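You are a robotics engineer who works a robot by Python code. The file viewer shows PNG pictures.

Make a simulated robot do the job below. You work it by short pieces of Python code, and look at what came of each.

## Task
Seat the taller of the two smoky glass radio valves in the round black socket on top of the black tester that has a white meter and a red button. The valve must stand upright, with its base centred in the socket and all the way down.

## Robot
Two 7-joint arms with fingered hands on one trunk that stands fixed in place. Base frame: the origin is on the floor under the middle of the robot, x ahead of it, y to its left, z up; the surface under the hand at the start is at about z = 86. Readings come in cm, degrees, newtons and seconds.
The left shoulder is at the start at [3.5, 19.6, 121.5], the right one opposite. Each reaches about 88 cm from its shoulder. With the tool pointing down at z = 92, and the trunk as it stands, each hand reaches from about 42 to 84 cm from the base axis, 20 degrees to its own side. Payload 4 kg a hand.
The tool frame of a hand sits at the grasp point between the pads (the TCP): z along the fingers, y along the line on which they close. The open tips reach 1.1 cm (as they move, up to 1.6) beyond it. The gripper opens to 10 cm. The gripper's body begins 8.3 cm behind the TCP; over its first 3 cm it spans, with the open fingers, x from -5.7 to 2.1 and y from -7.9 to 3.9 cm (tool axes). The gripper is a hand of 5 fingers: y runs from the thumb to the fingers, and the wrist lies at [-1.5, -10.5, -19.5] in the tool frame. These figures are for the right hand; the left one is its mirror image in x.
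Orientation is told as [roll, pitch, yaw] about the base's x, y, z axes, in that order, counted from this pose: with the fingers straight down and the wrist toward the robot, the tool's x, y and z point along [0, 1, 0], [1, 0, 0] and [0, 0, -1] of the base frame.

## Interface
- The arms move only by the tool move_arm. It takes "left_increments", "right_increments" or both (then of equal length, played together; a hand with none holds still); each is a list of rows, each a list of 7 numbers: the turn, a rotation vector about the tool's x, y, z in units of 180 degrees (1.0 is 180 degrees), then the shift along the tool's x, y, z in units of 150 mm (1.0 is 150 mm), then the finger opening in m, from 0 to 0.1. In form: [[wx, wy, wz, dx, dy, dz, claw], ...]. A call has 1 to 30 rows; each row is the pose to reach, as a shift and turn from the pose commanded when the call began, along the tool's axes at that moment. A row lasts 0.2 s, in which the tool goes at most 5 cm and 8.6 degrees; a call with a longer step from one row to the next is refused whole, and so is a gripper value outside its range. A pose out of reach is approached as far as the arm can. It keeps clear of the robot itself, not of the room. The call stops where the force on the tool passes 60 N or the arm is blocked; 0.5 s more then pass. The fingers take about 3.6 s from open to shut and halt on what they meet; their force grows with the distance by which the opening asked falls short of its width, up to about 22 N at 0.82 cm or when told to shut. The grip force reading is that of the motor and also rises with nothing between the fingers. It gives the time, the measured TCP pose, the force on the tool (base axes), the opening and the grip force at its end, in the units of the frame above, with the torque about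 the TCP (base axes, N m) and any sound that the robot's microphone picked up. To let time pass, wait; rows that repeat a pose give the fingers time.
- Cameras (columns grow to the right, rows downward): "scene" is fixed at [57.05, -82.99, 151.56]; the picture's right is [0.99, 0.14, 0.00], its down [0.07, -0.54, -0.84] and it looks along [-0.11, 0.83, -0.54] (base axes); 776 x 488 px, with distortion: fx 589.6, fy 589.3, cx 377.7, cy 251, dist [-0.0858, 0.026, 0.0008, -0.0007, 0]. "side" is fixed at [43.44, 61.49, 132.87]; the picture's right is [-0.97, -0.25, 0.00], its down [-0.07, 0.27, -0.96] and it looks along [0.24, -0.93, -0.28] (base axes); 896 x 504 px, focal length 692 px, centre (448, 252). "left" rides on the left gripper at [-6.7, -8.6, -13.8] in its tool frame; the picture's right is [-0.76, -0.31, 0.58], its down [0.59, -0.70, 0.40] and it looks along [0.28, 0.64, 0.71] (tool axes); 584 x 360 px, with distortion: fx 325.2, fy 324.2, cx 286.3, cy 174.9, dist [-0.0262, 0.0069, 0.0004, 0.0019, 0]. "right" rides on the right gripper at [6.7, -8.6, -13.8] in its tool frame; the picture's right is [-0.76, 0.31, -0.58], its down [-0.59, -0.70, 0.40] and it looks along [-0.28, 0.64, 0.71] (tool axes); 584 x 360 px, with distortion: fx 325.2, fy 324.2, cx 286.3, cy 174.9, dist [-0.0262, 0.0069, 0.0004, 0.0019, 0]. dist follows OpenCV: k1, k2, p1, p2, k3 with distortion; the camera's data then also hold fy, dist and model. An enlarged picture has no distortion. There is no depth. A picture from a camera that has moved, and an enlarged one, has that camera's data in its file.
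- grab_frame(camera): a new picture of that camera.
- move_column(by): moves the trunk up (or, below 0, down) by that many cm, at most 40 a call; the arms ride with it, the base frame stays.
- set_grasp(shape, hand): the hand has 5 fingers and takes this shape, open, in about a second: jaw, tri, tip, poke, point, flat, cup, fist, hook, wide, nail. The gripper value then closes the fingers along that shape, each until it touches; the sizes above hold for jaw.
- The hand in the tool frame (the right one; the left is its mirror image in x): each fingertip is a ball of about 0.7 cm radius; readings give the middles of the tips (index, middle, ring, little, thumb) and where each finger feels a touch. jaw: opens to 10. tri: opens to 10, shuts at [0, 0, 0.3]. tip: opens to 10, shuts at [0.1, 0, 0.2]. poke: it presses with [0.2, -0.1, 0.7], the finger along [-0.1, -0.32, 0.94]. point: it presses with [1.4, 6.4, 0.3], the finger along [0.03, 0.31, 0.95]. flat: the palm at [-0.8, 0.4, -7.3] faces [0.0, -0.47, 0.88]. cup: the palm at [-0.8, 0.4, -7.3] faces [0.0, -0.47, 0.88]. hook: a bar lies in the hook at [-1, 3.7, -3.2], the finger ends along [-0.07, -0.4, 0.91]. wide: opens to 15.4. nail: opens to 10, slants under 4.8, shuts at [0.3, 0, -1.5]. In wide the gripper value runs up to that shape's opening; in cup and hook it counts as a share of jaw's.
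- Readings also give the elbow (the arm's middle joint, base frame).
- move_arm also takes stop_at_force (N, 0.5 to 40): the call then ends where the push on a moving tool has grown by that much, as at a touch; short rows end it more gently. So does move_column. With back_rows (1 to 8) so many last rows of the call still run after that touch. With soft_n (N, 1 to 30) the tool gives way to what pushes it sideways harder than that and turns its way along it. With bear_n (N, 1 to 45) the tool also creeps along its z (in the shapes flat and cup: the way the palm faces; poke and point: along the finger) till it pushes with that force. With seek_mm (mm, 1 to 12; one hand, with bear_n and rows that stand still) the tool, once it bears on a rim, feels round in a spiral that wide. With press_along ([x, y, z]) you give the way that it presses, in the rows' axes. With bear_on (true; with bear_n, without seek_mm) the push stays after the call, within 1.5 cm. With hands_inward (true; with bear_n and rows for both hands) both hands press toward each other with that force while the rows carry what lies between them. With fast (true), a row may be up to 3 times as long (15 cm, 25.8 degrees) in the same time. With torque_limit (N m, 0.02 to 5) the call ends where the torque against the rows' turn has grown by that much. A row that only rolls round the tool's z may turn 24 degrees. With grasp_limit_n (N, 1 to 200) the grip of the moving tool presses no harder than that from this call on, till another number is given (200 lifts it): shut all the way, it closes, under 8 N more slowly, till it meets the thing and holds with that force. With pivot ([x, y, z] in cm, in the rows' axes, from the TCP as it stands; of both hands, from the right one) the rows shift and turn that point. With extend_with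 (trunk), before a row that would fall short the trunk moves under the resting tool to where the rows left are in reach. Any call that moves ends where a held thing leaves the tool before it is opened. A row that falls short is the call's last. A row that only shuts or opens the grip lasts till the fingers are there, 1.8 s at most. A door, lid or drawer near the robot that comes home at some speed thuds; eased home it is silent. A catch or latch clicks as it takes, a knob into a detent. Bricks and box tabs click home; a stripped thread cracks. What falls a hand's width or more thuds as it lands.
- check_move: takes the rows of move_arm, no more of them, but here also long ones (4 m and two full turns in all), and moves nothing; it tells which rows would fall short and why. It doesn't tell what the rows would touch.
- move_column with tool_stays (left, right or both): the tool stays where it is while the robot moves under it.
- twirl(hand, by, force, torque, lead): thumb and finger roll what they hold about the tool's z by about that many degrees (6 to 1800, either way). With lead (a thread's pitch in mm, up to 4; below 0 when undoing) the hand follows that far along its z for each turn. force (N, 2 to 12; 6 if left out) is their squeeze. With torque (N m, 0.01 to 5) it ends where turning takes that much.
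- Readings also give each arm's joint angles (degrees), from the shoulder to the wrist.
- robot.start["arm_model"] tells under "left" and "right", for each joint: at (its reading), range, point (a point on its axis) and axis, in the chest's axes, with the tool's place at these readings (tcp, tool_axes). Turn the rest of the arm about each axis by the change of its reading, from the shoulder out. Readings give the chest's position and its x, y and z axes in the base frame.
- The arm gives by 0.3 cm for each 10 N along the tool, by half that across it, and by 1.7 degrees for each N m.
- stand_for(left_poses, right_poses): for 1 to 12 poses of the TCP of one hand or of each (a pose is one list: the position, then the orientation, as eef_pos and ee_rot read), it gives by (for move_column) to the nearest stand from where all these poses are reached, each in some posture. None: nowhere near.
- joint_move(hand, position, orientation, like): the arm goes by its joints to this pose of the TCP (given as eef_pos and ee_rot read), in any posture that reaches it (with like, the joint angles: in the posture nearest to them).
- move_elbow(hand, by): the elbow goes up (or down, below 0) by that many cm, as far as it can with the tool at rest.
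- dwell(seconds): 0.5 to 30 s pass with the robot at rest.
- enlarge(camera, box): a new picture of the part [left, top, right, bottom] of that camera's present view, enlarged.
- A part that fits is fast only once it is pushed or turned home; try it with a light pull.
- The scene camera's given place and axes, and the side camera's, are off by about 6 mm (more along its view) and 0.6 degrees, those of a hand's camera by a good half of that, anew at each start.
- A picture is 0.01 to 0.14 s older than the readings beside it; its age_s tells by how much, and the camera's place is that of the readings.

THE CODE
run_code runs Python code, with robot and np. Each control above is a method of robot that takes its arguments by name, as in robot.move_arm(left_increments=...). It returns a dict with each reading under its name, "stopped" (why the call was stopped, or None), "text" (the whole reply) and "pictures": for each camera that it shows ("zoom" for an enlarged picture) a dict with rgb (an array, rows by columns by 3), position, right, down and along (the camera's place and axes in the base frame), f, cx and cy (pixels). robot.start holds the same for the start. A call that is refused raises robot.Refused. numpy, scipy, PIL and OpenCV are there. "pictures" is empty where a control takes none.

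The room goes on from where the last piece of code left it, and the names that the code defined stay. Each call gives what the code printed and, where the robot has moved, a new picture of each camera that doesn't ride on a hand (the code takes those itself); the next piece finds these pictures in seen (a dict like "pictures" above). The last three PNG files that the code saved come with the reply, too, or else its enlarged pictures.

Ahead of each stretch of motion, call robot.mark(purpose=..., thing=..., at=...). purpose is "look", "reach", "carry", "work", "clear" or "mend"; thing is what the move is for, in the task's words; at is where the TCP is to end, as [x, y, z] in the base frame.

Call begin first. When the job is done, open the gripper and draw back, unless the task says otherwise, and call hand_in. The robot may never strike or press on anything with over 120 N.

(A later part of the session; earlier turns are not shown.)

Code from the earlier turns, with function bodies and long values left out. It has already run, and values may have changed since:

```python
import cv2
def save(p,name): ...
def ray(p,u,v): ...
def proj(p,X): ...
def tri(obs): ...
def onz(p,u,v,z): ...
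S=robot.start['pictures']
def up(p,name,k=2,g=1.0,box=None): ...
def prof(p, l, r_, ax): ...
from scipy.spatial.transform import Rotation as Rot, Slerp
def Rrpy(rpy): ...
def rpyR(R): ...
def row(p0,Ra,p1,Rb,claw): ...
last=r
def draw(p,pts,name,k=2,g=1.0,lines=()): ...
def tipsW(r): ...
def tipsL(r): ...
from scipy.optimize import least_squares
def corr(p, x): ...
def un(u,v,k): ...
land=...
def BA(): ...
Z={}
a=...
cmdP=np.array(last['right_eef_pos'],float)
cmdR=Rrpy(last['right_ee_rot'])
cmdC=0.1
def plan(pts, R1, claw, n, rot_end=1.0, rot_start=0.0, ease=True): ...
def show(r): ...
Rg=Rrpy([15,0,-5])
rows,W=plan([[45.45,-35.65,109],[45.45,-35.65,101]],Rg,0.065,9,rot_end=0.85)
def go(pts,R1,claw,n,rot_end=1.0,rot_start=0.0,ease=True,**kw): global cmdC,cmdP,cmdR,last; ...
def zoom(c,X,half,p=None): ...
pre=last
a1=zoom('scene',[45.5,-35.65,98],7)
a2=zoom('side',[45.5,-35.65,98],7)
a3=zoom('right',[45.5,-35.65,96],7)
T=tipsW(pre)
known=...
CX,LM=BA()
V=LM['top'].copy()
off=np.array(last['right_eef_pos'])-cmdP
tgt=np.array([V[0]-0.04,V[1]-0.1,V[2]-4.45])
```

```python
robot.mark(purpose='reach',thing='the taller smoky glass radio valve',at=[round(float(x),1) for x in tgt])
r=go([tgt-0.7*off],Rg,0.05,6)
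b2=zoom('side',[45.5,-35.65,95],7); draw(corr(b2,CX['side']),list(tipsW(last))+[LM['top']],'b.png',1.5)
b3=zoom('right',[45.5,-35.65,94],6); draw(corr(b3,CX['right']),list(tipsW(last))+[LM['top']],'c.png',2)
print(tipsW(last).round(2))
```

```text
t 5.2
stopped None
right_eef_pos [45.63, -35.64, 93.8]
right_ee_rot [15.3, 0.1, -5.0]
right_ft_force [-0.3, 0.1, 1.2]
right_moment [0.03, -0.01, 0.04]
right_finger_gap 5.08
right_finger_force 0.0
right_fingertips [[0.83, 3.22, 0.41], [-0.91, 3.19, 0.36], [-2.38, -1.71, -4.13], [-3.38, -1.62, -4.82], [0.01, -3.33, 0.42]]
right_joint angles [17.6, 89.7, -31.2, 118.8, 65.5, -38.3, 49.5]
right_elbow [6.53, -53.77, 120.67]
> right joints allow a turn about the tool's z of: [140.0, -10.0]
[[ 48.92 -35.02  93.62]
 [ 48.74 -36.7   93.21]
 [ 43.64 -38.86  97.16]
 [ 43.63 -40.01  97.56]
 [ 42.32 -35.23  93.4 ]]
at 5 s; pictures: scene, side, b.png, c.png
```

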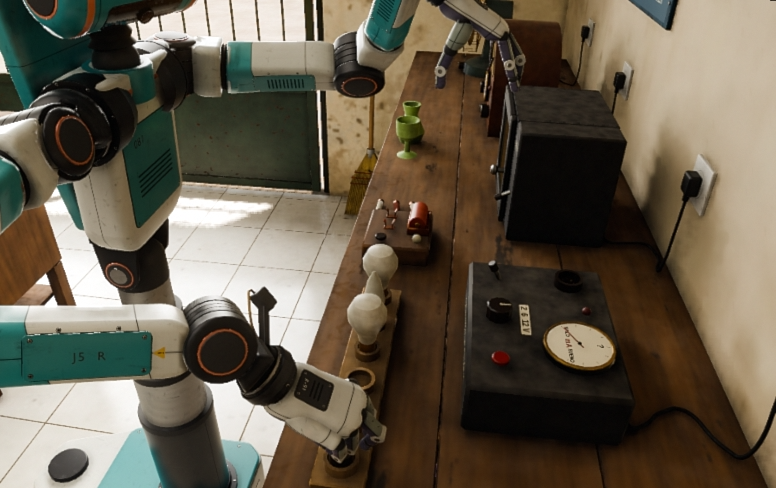

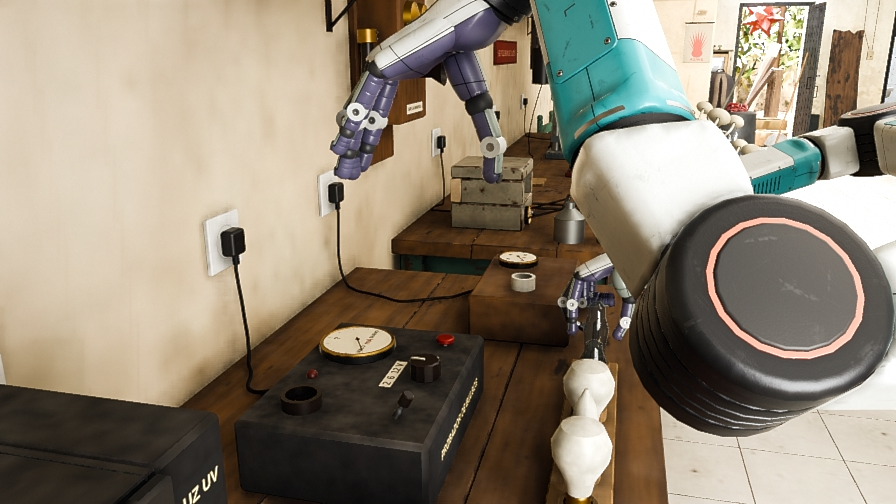

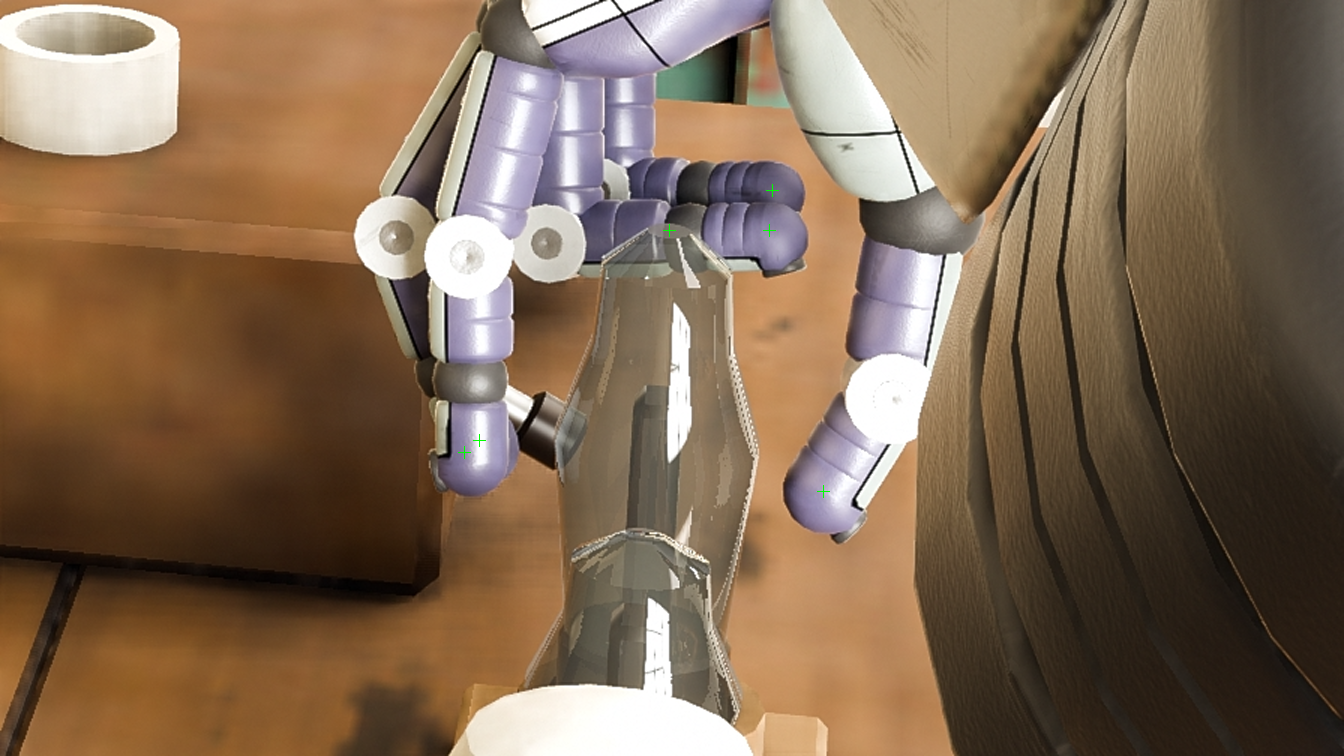

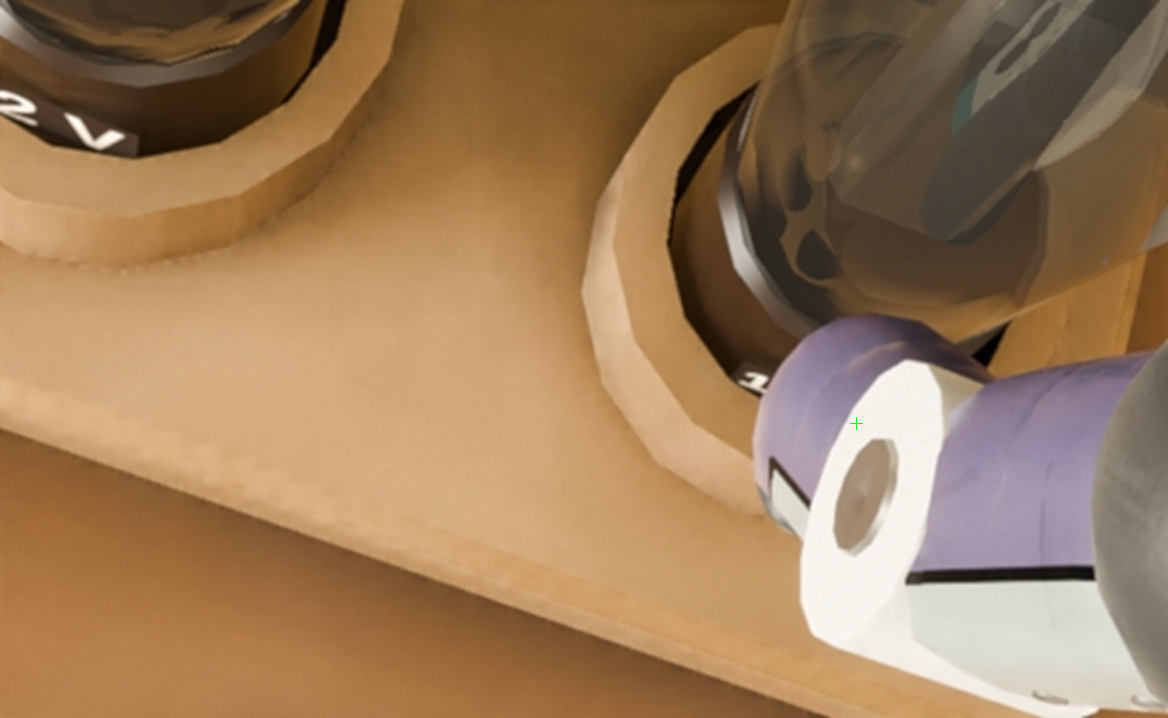

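```python
p1=cmdP+np.array([-0.16,0.0,0.0])
robot.mark(purpose='reach',thing='the taller smoky glass radio valve',at=[round(float(x),1) for x in p1])
rows=[row(cmdP,cmdR,p1,cmdR,0.045),row(cmdP,cmdR,p1,cmdR,0.0)]
last=robot.move_arm(right_increments=rows,grasp_limit_n=10); cmdP=p1; cmdC=0.0; show(last)
c2=zoom('side',[45.5,-35.65,95],7); draw(corr(c2,CX['side']),list(tipsW(last))+[LM['top']],'b.png',1.5)
c3=zoom('right',[45.5,-35.65,94],6); draw(corr(c3,CX['right']),list(tipsW(last))+[LM['top']],'c.png',2)
c1=robot.enlarge(camera='scene',box=[280,398,409,480])['pictures']['zoom']; up(c1,'a.png',2,0.6)
grip=last
```

```text
t 7.8
stopped None
right_eef_pos [45.35, -35.61, 93.66]
right_ee_rot [15.3, 0.1, -5.0]
right_ft_force [-0.8, 1.1, 0.7]
right_moment [-0.03, 0.01, 0.01]
right_finger_gap 2.7
right_finger_force 7.1
right_fingertips [[0.9, 1.96, 0.41], [-0.91, 1.94, 0.42], [-2.29, -2.01, -5.16], [-3.12, -1.74, -6.12], [-0.08, -2.49, 0.34]]
right_joint angles [17.4, 90.2, -31.3, 119.1, 65.3, -37.9, 49.9]
right_elbow [6.5, -53.98, 121.09]
> right_touch: [[0.52, 1.5, 0.08], [-0.65, 1.49, 0.4], -, -, [-0.02, -1.89, 0.23]]
> right joints allow a turn about the tool's z of: [130.0, -10.0]
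at 8 s; pictures: scene, side, b.png, c.png, a.png
```

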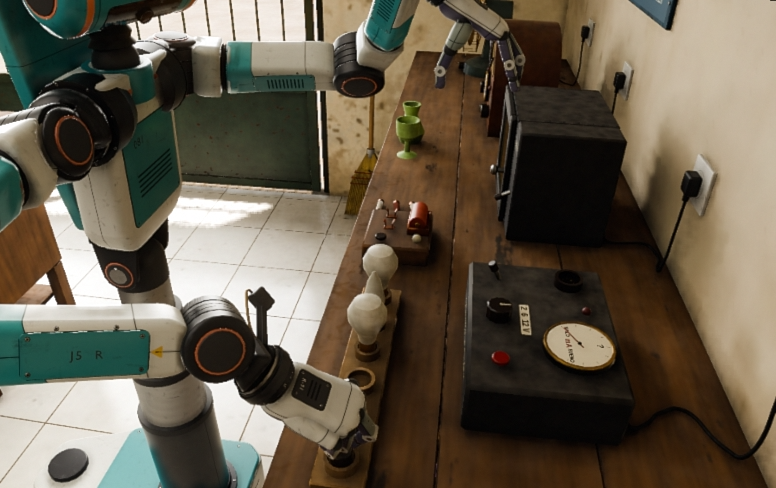

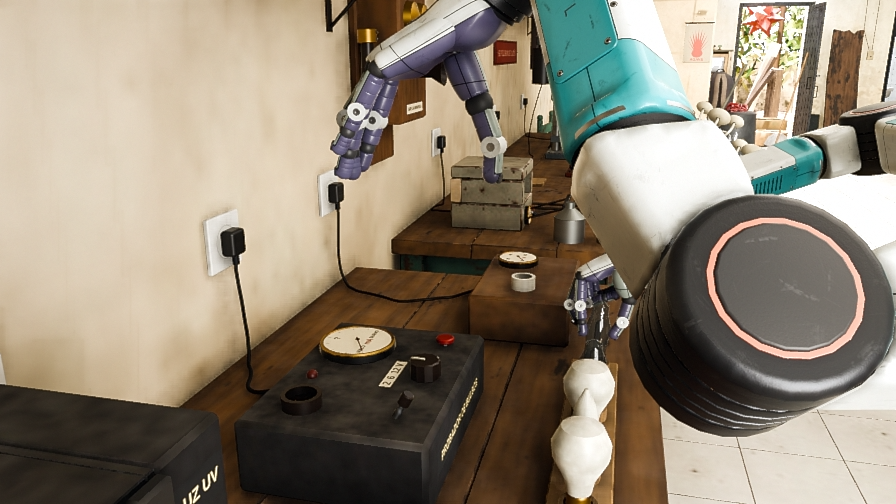

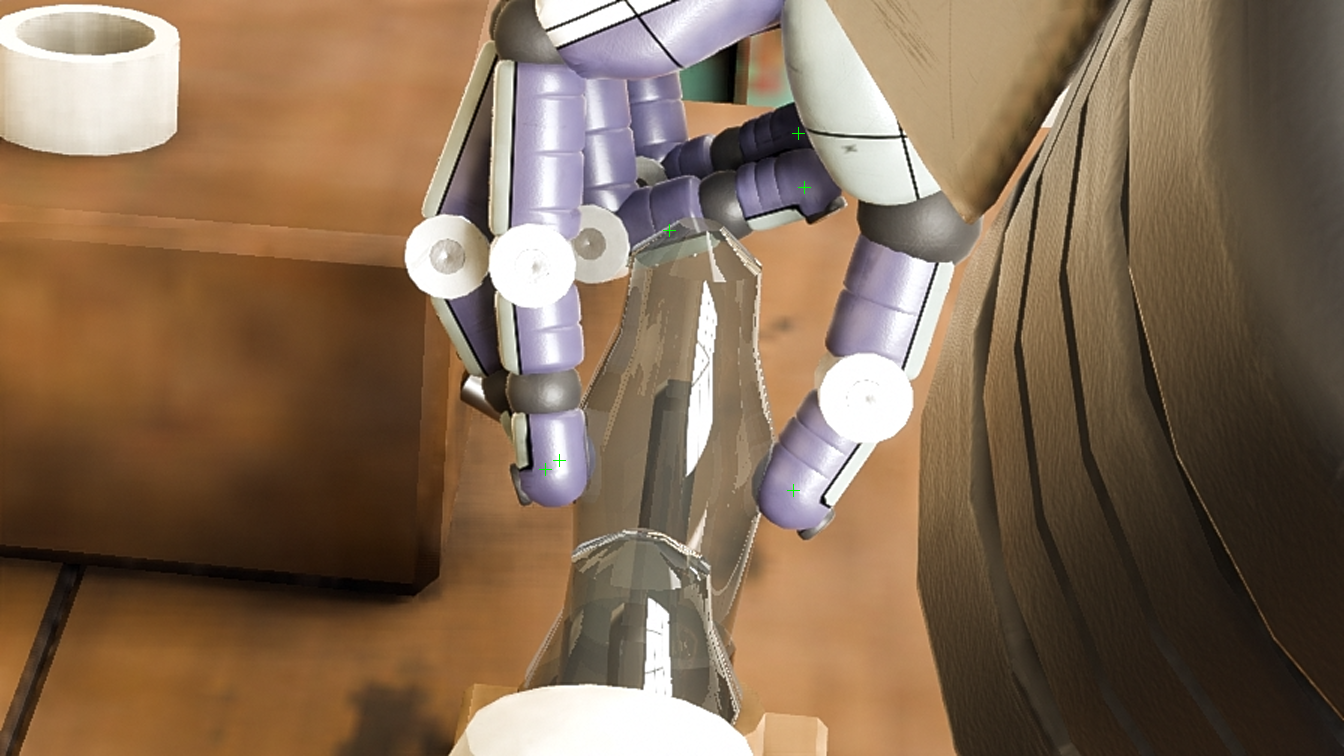

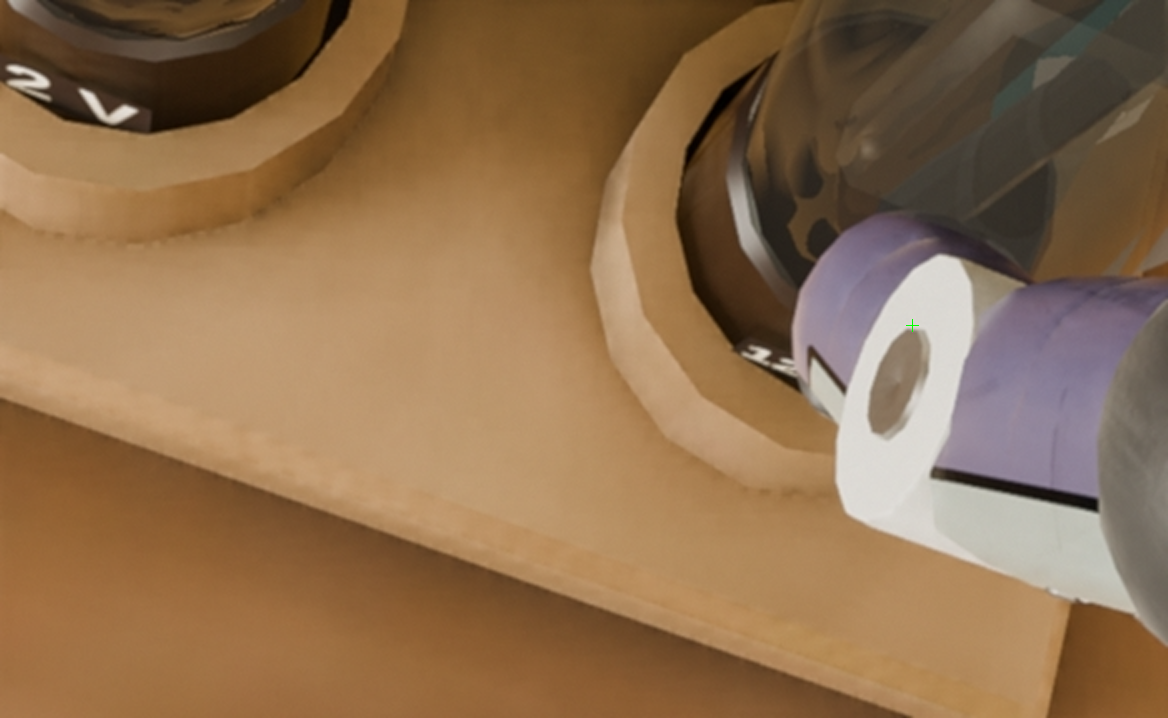

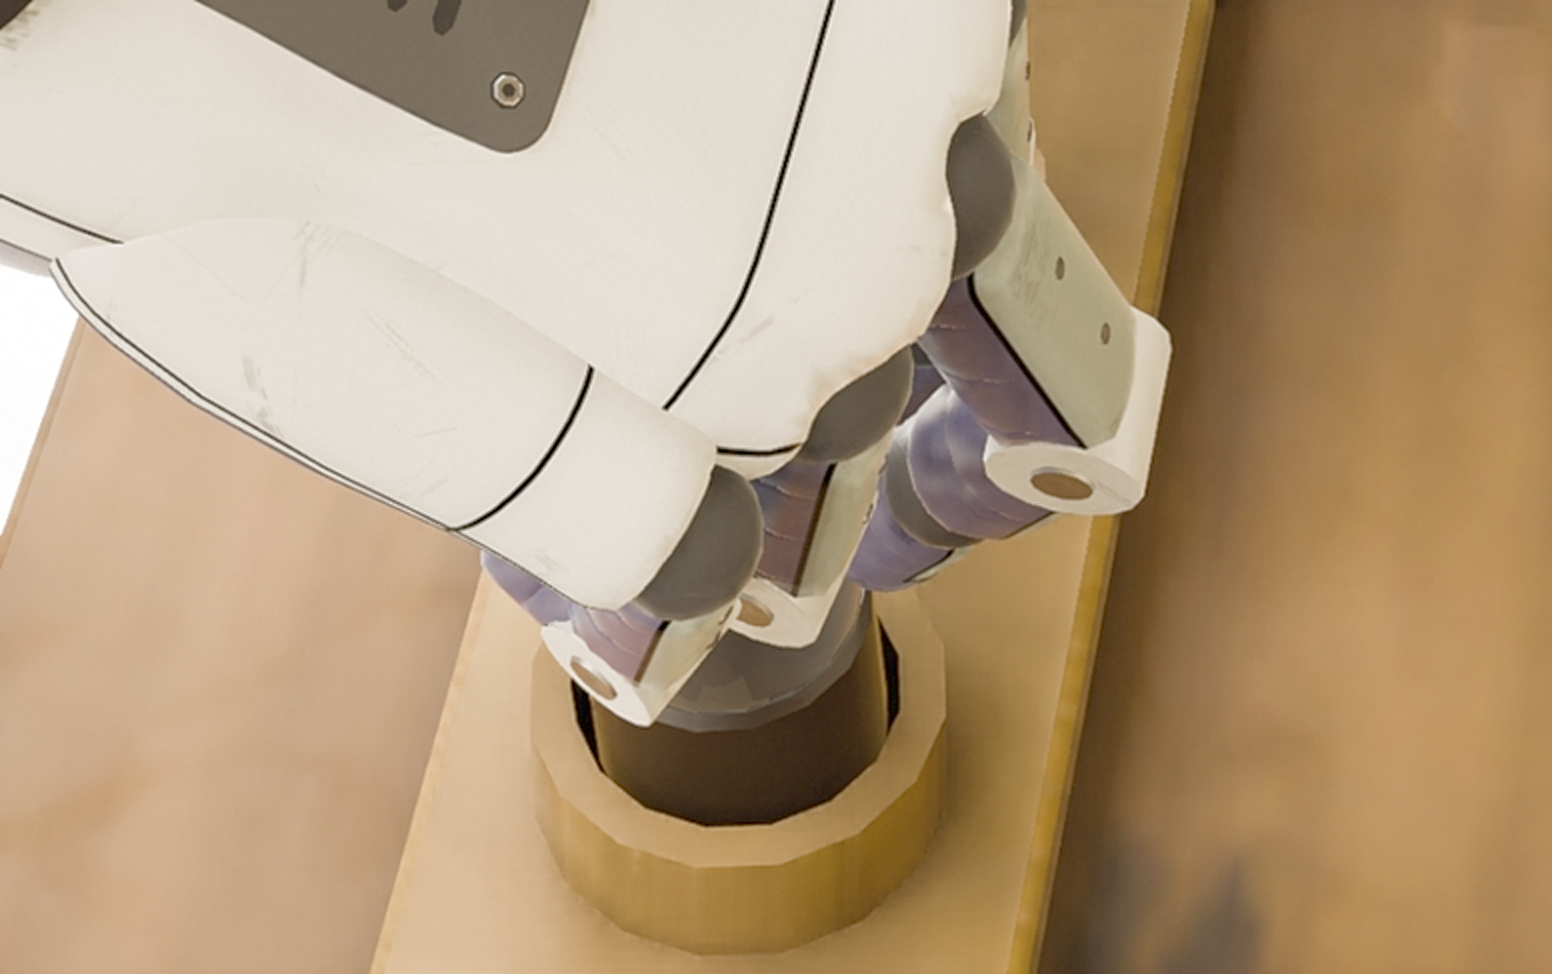

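```python
robot.mark(purpose='carry',thing='the taller smoky glass radio valve',at=[45.3,-35.6,103.0])
r=go([cmdP+np.array([0,0,9.2])],cmdR,0.0,8)
lift=last; Pn=np.array(last['right_eef_pos'])
d2=zoom('side',Pn+[0,0,-1.5],7); up(d2,'b.png',1.5)
d3=zoom('right',Pn+[0,0,0],7.5); up(d3,'c.png',2,0.7)
d1=zoom('scene',Pn+[0,0,-5],5); up(d1,'a.png',1.5,0.6)
```

```text
t 10.2
stopped None
right_eef_pos [45.56, -35.44, 103.01]
right_ee_rot [15.3, 0.1, -5.0]
right_ft_force [-0.6, 0.6, -0.6]
right_moment [0.0, -0.03, 0.04]
right_finger_gap 2.78
right_finger_force 10.2
right_fingertips [[0.91, 1.62, 0.3], [-0.92, 2.14, 0.37], [-2.32, -1.93, -5.5], [-3.17, -1.72, -6.2], [0.01, -2.29, 0.29]]
right_joint angles [23.3, 95.4, -23.7, 121.5, 79.5, -46.8, 45.1]
right_elbow [5.73, -54.1, 124.05]
> right_touch: [[0.59, 1.22, 0.33], [-0.79, 1.63, 0.38], -, -, [-0.01, -1.77, 0.13]]
> right joints allow a turn about the tool's z of: [140.0, -200.0]
at 10 s; pictures: scene, side, b.png, c.png, a.png
```

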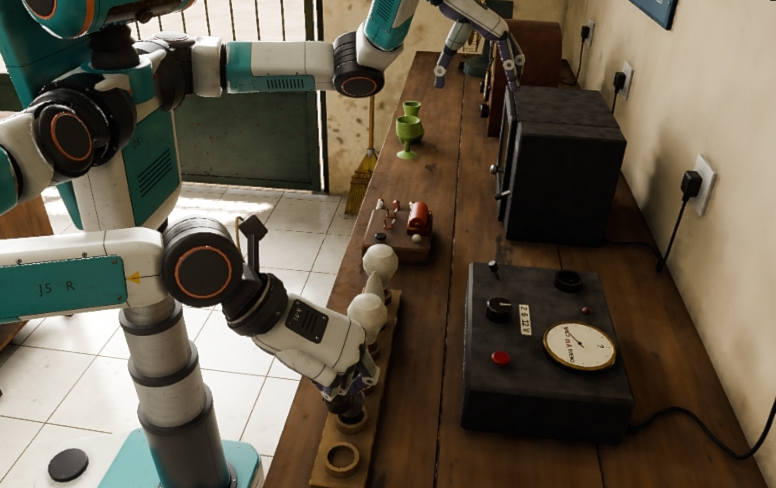

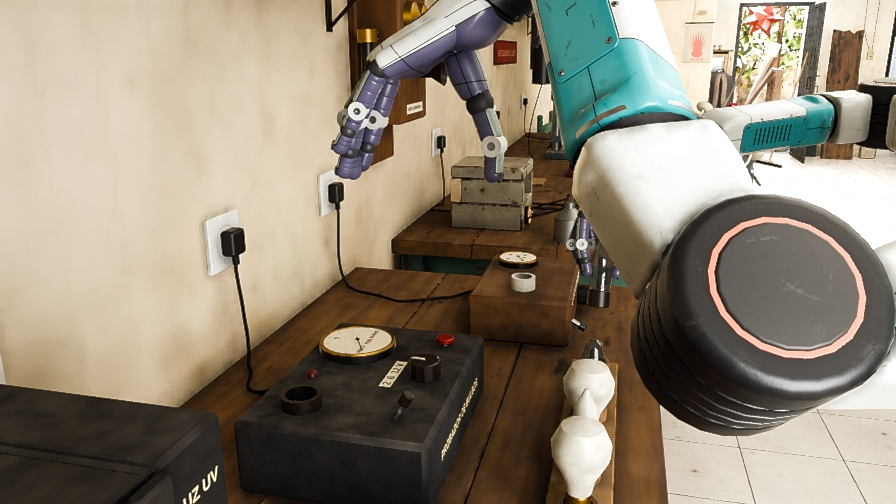

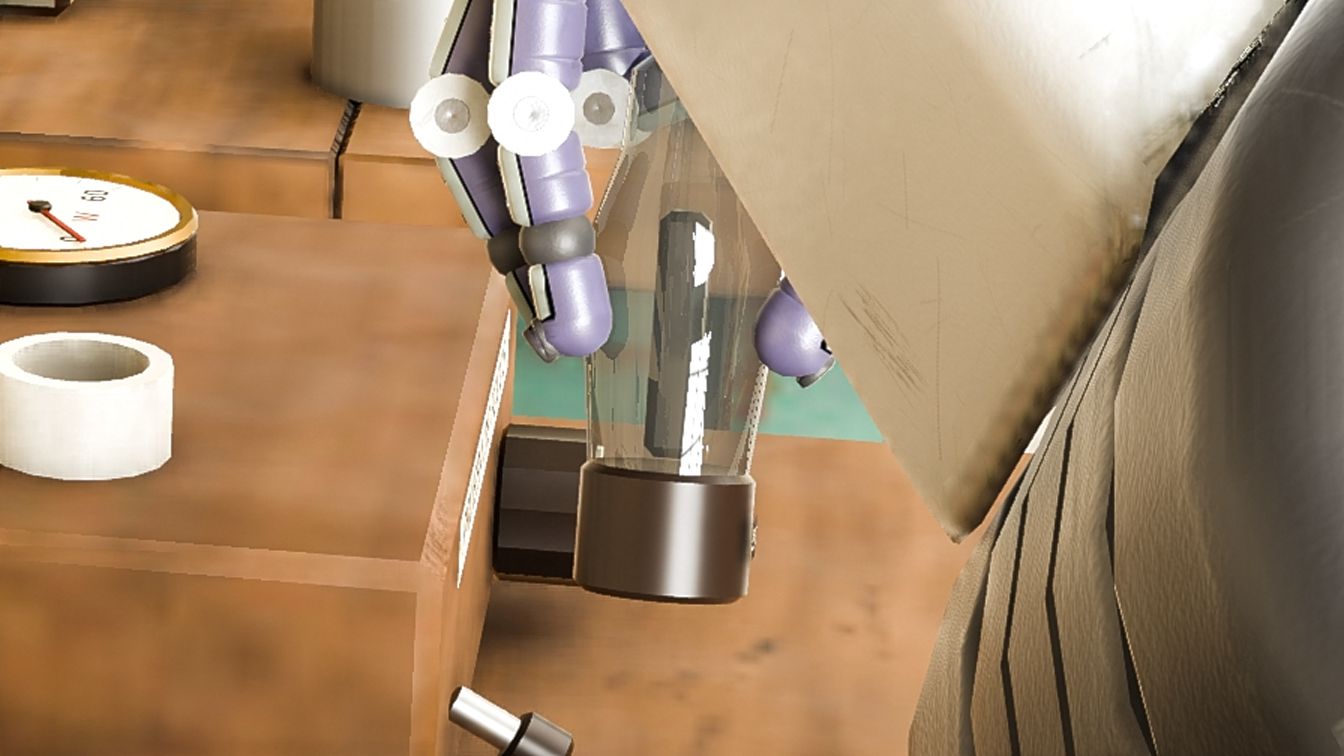

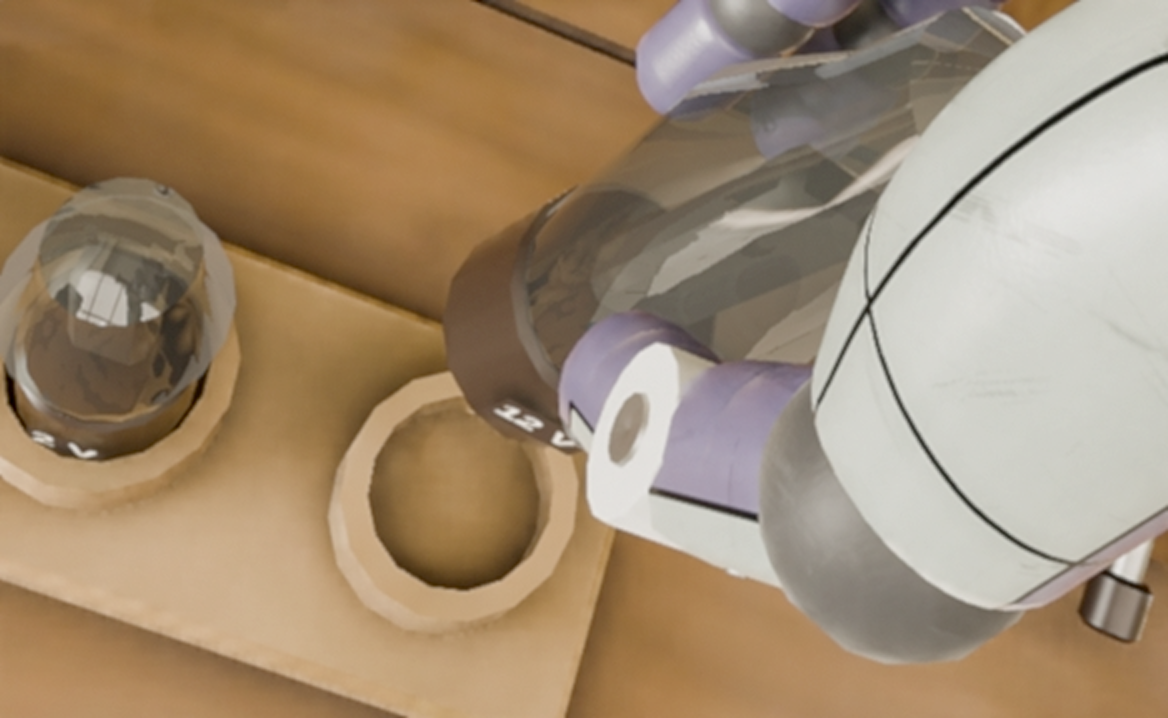

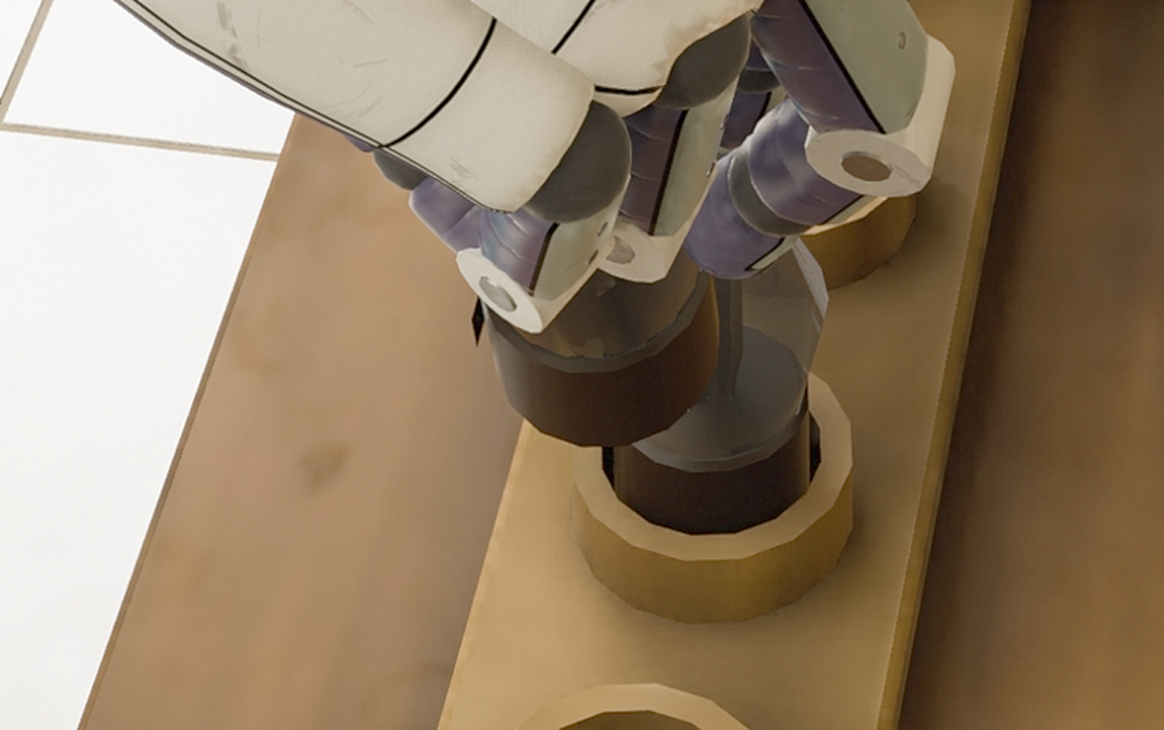

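```python
PROF={'b0':(0,1.48),'b1':(0.12,1.6),'b2':(2.28,1.6),'b3':(2.4,1.48),'bulge':(6.3,1.9),'neck':(8.35,1.3),'dome':(9.9,1.2),'top':(10.6,0.39)}
def axis(a): 
    v=np.array([a[0],a[1],1.0]);return v/np.linalg.norm(v)
def circ(c,ax,r,n=48):
    u=np.cross(ax,[0,1,0]);u/=np.linalg.norm(u);v=np.cross(ax,u);t=np.linspace(0,2*np.pi,n,endpoint=False)
    return c+r*(np.outer(np.cos(t),u)+np.outer(np.sin(t),v))
from scipy.spatial import ConvexHull
def sd(p,x,rings,uv):
    ax=axis(x[3:5]);U=np.vstack([proj(p,circ(x[:3]+ax*PROF[k][0],ax,PROF[k][1]*0.993)) for k in rings])
    E=ConvexHull(U).equations
    return (np.atleast_2d(uv)@E[:,:2].T+E[:,2]).max(1)*((x[:3]-p['position'])@p['along'])/p['f']
def fitv(obs,x0):
    s=least_squares(lambda x:np.concatenate([sd(p,x,rg,np.array([un(*q,k) for q in pts])) for p,k,rg,pts in obs]),x0,loss='soft_l1',f_scale=0.05)
    print('base',s.x[:3].round(2),'tilt deg x,y',np.degrees(np.arctan(s.x[3:5])).round(1),'res',s.fun.round(2));return s.x
def vlines(x):
    ax=axis(x[3:5]);return [(circ(x[:3]+ax*h,ax,r),(0,255,0)) for h,r in PROF.values()]
B=['b0','b1','b2','b3']
q1,q2,q3=corr(d1,CX['scene']),corr(d2,CX['side']),corr(d3,CX['right'])
obs=[(q2,1.5,B,[(581,470),(575,575),(754,485),(748,590),(620,596),(660,602),(710,604)]),
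(q2,1.5,['b3','bulge'],[(587,380),(588,450),(766,380),(751,465)]),
(q2,1.5,['neck','dome'],[(630,85),(624,140)]),(q2,1.5,['neck','bulge'],[(608,188)]),
(q1,1.5,B,[(495,365),(508,402),(545,433),(590,447),(630,445),(672,425),(705,392),(718,350),(716,300)]),
(q1,1.5,['b2'],[(525,356),(570,372),(615,370),(660,350),(692,315)]),
(q3,2,B,[(530,213),(482,241),(453,277),(443,322),(449,370),(470,407),(505,435),(550,449)]),
(q3,2,['b2'],[(511,300),(520,343),(543,382),(516,260)]),
(q3,2,['b3','bulge'],[(600,172),(650,128)]),(q3,2,['neck','dome'],[(890,33),(930,14)]),(q3,2,['neck','bulge'],[(780,56)])]
xv=fitv(obs,np.r_[Pn+[0,1,-6.2],0,-0.15])
Rn=Rrpy(last['right_ee_rot']); print('tool frame base',(Rn.T@(xv[:3]-Pn)).round(2),'axis',(Rn.T@axis(xv[3:])).round(3),'bulge',(Rn.T@(xv[:3]+6*axis(xv[3:])-Pn)).round(2))
draw(q1,[],'a.png',1.5,0.6,vlines(xv));draw(q2,[],'b.png',1.5,1,vlines(xv));draw(q3,[],'c.png',2,0.7,vlines(xv))
r=robot.grab_frame(camera='right'); print(r['text'])
```

```text
base [ 45.27 -34.85  97.73] tilt deg x,y [ -0.5 -12.1] res [ 0.   -0.03  0.    0.04  0.01  0.03  0.04 -0.02  0.01  0.01  0.03 -0.
 -0.04 -0.07  0.04  0.04 -0.01 -0.02 -0.01 -0.04 -0.03 -0.05 -0.02  0.08
  0.08  0.07  0.04 -0.02  0.11  0.14  0.1   0.02 -0.02 -0.08 -0.14 -0.13
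 -0.02 -0.05 -0.08 -0.01  0.02 -0.02  0.01  0.01  0.12]
tool frame base [-0.85 -0.33  5.24] axis [ 0.056  0.008 -0.998] bulge [-0.52 -0.28 -0.75]
taken
at 10 s; pictures: a.png, b.png, c.png
```

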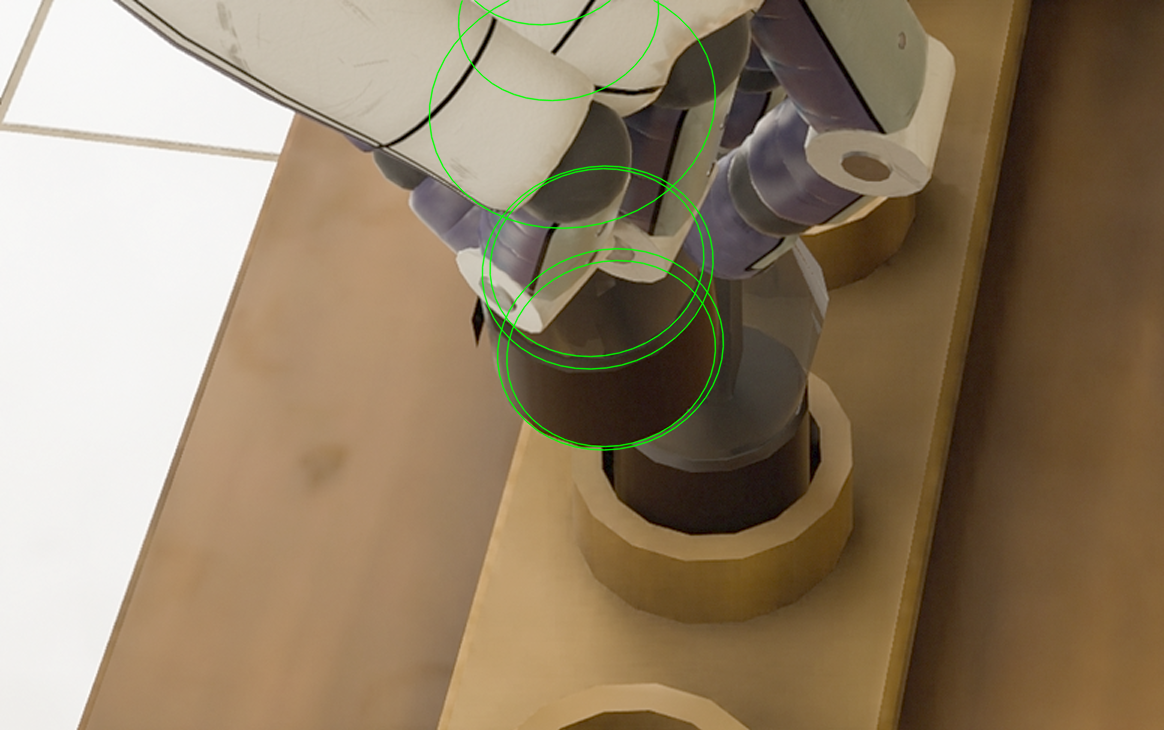

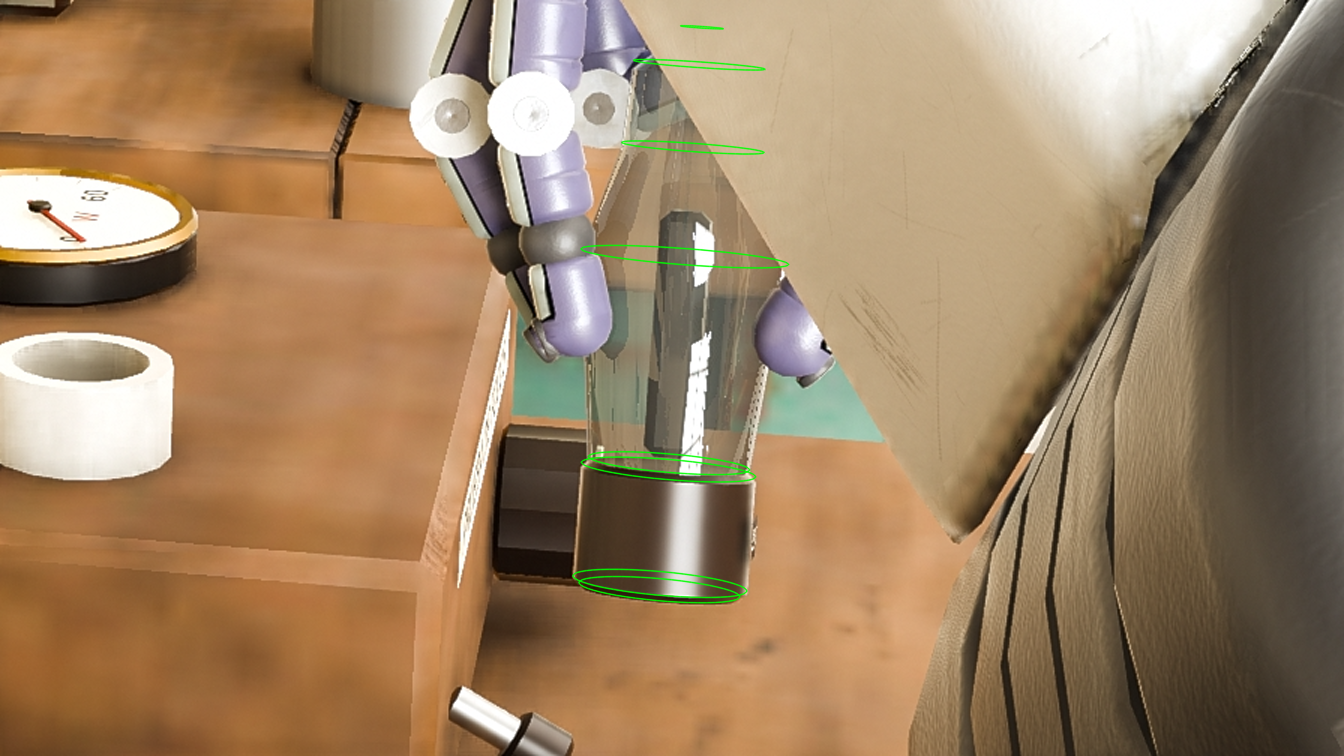

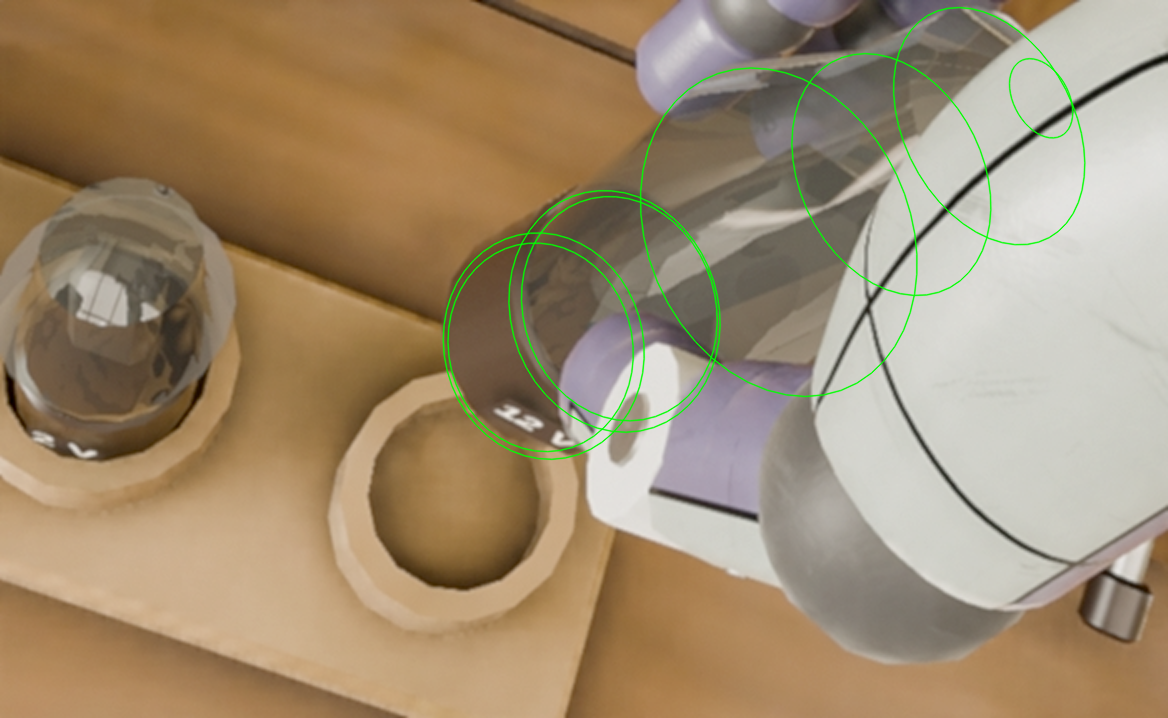

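```python
e3=zoom('right',Pn+[0,0,0],7.5)
print('change in hand picture',np.abs(cv2.blur(e3['rgb'].astype(np.float32),(5,5))-cv2.blur(d3['rgb'].astype(np.float32),(5,5))).mean(), e3['cx'],d3['cx'])
up(e3,'c.png',2,0.7)
bt=Rn.T@(xv[:3]-Pn); at_=Rn.T@axis(xv[3:])
def upright(R,at_):
    a=R@at_; w=np.cross(a,[0,0,1]); 
    return Rot.from_rotvec(w/np.linalg.norm(w)*np.arccos(a[2])).as_matrix()@R
Rs=Rot.from_euler('z',15,degrees=True).as_matrix()@upright(cmdR,at_)
SK=LM['socket'].copy()
Ph=SK+[0,0,1.3]-Rs@bt
print(rpyR(Rs),Ph)
ctrl=[cmdP+[3,2,6.5],Ph+[-3,-4,6.5],Ph]
rows,W=plan(ctrl,Rs,0.0,20,rot_end=0.8)
print(W.round(1)); print(robot.check_move(right_increments=rows+[row(cmdP,cmdR,Ph+[0.6,0,-3.5],Rs,0)])['text'])
```

```text
change in hand picture 4.35707 369.5 369.5
[ 3.18331982 -0.47040264 10.04868086] [ 76.70568984  -1.49177154 102.92934214]
[[ 45.6 -35.3 103.6]
 [ 46.3 -34.7 104.4]
 [ 47.4 -33.7 105.2]
 [ 48.7 -32.3 105.9]
 [ 50.4 -30.6 106.5]
 [ 52.3 -28.6 107. ]
 [ 54.4 -26.4 107.4]
 [ 56.6 -24.  107.7]
 [ 59.  -21.5 107.8]
 [ 61.3 -18.9 107.9]
 [ 63.7 -16.3 107.8]
 [ 66.  -13.8 107.6]
 [ 68.2 -11.3 107.2]
 [ 70.2  -9.1 106.8]
 [ 72.   -7.  106.3]
 [ 73.6  -5.2 105.6]
 [ 74.9  -3.7 104.9]
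 [ 75.8  -2.6 104.2]
 [ 76.4  -1.9 103.5]
 [ 76.7  -1.5 102.9]]
every row is in reach
right fingertips at the last pose, as now bent (base frame): [[78.8, -0.3, 99.3], [79.6, -1.9, 99.1], [75.9, -4.4, 104.8], [76.3, -5.2, 105.5], [75.1, -1.8, 99.2]]
at 10 s; pictures: scene, side, c.png
```

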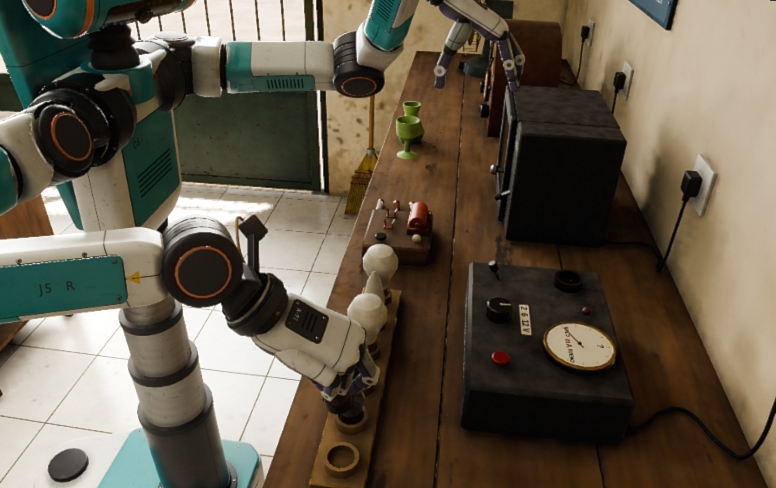

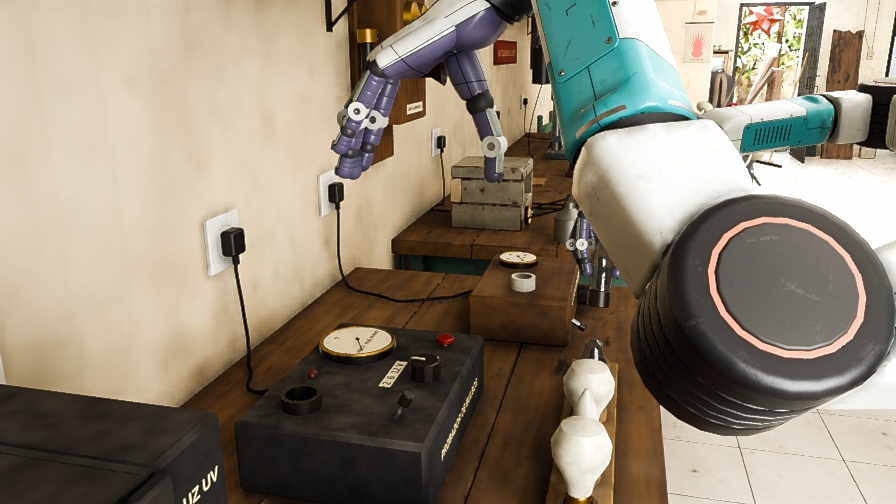

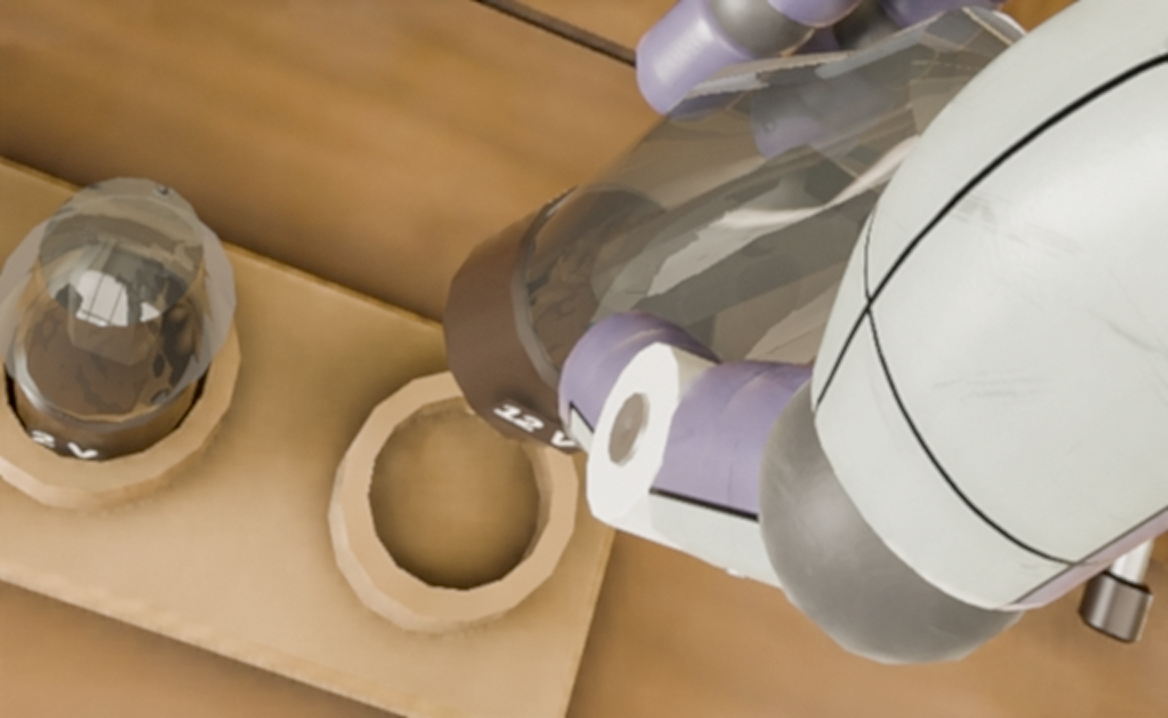

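```python
robot.mark(purpose='carry',thing='the taller smoky glass radio valve',at=[round(float(x),1) for x in Ph])
r=go(ctrl,Rs,0.0,20,rot_end=0.8)
hov=last; Pn=np.array(last['right_eef_pos']); Rn=Rrpy(last['right_ee_rot'])
f1=zoom('scene',SK+[0,0,3],7); f2=zoom('side',SK+[0,0,5],8); f3=zoom('right',Pn+[0,0,-1],7.5); f4=zoom('left',SK+[0,0,2],6)
q1,q2,q3,q4=corr(f1,CX['scene']),corr(f2,CX['side']),corr(f3,CX['right']),corr(f4,CX['left'])
a=Rn@at_; xp=np.r_[Pn+Rn@bt,a[:2]/a[2]]
def slines(c): return [(circ(c,np.array([0,0,1.]),r),(255,0,0)) for r in (1.78,2.28)]
up(f1,'a.png',2,0.6);up(f2,'b.png',2,0.8);up(f3,'c.png',2,0.6)
```

```text
t 15.1
stopped None
right_eef_pos [76.87, -1.35, 103.07]
right_ee_rot [3.2, -0.5, 10.0]
right_ft_force [0.6, 0.4, -0.8]
right_moment [0.03, 0.01, -0.01]
right_finger_gap 2.89
right_finger_force 10.0
right_fingertips [[0.84, 1.57, 0.21], [-0.93, 1.98, 0.34], [-2.32, -1.93, -5.5], [-3.17, -1.72, -6.2], [0.01, -2.29, 0.29]]
right_joint angles [82.4, 0.8, -49.7, 36.2, 42.1, -66.3, 18.6]
right_elbow [37.75, -17.84, 117.08]
> right_touch: [[0.58, 1.16, 0.29], [-0.85, 1.65, 0.25], -, -, [-0.11, -1.76, 0.19]]
> right joints allow a turn about the tool's z of: [30.0, -20.0]
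Traceback (most recent call last):
  File "code22", line 5, in <module>
    f1=zoom('scene',SK+[0,0,3],7); f2=zoom('side',SK+[0,0,5],8); f3=zoom('right',Pn+[0,0,-1],7.5); f4=zoom('left',SK+[0,0,2],6)
                                                                    ~~~~^^^^^^^^^^^^^^^^^^^^^^^^^
  File "code15", line 13, in zoom
    return robot.enlarge(camera=c,box=[int(max(0,u-w)),int(max(0,v-h)),int(min(Wd,u+w)),int(min(H,v+h))])['pictures']['zoom']
           ~~~~~~~~~~~~~^^^^^^^^^^^^^^^^^^^^^^^^^^^^^^^^^^^^^^^^^^^^^^^^^^^^^^^^^^^^^^^^^^^^^^^^^^^^^^^^^
Refused: -5 is not a number from 0 to 360
at 15 s; pictures: scene, side, 087_zoom.png, 088_zoom.png
```

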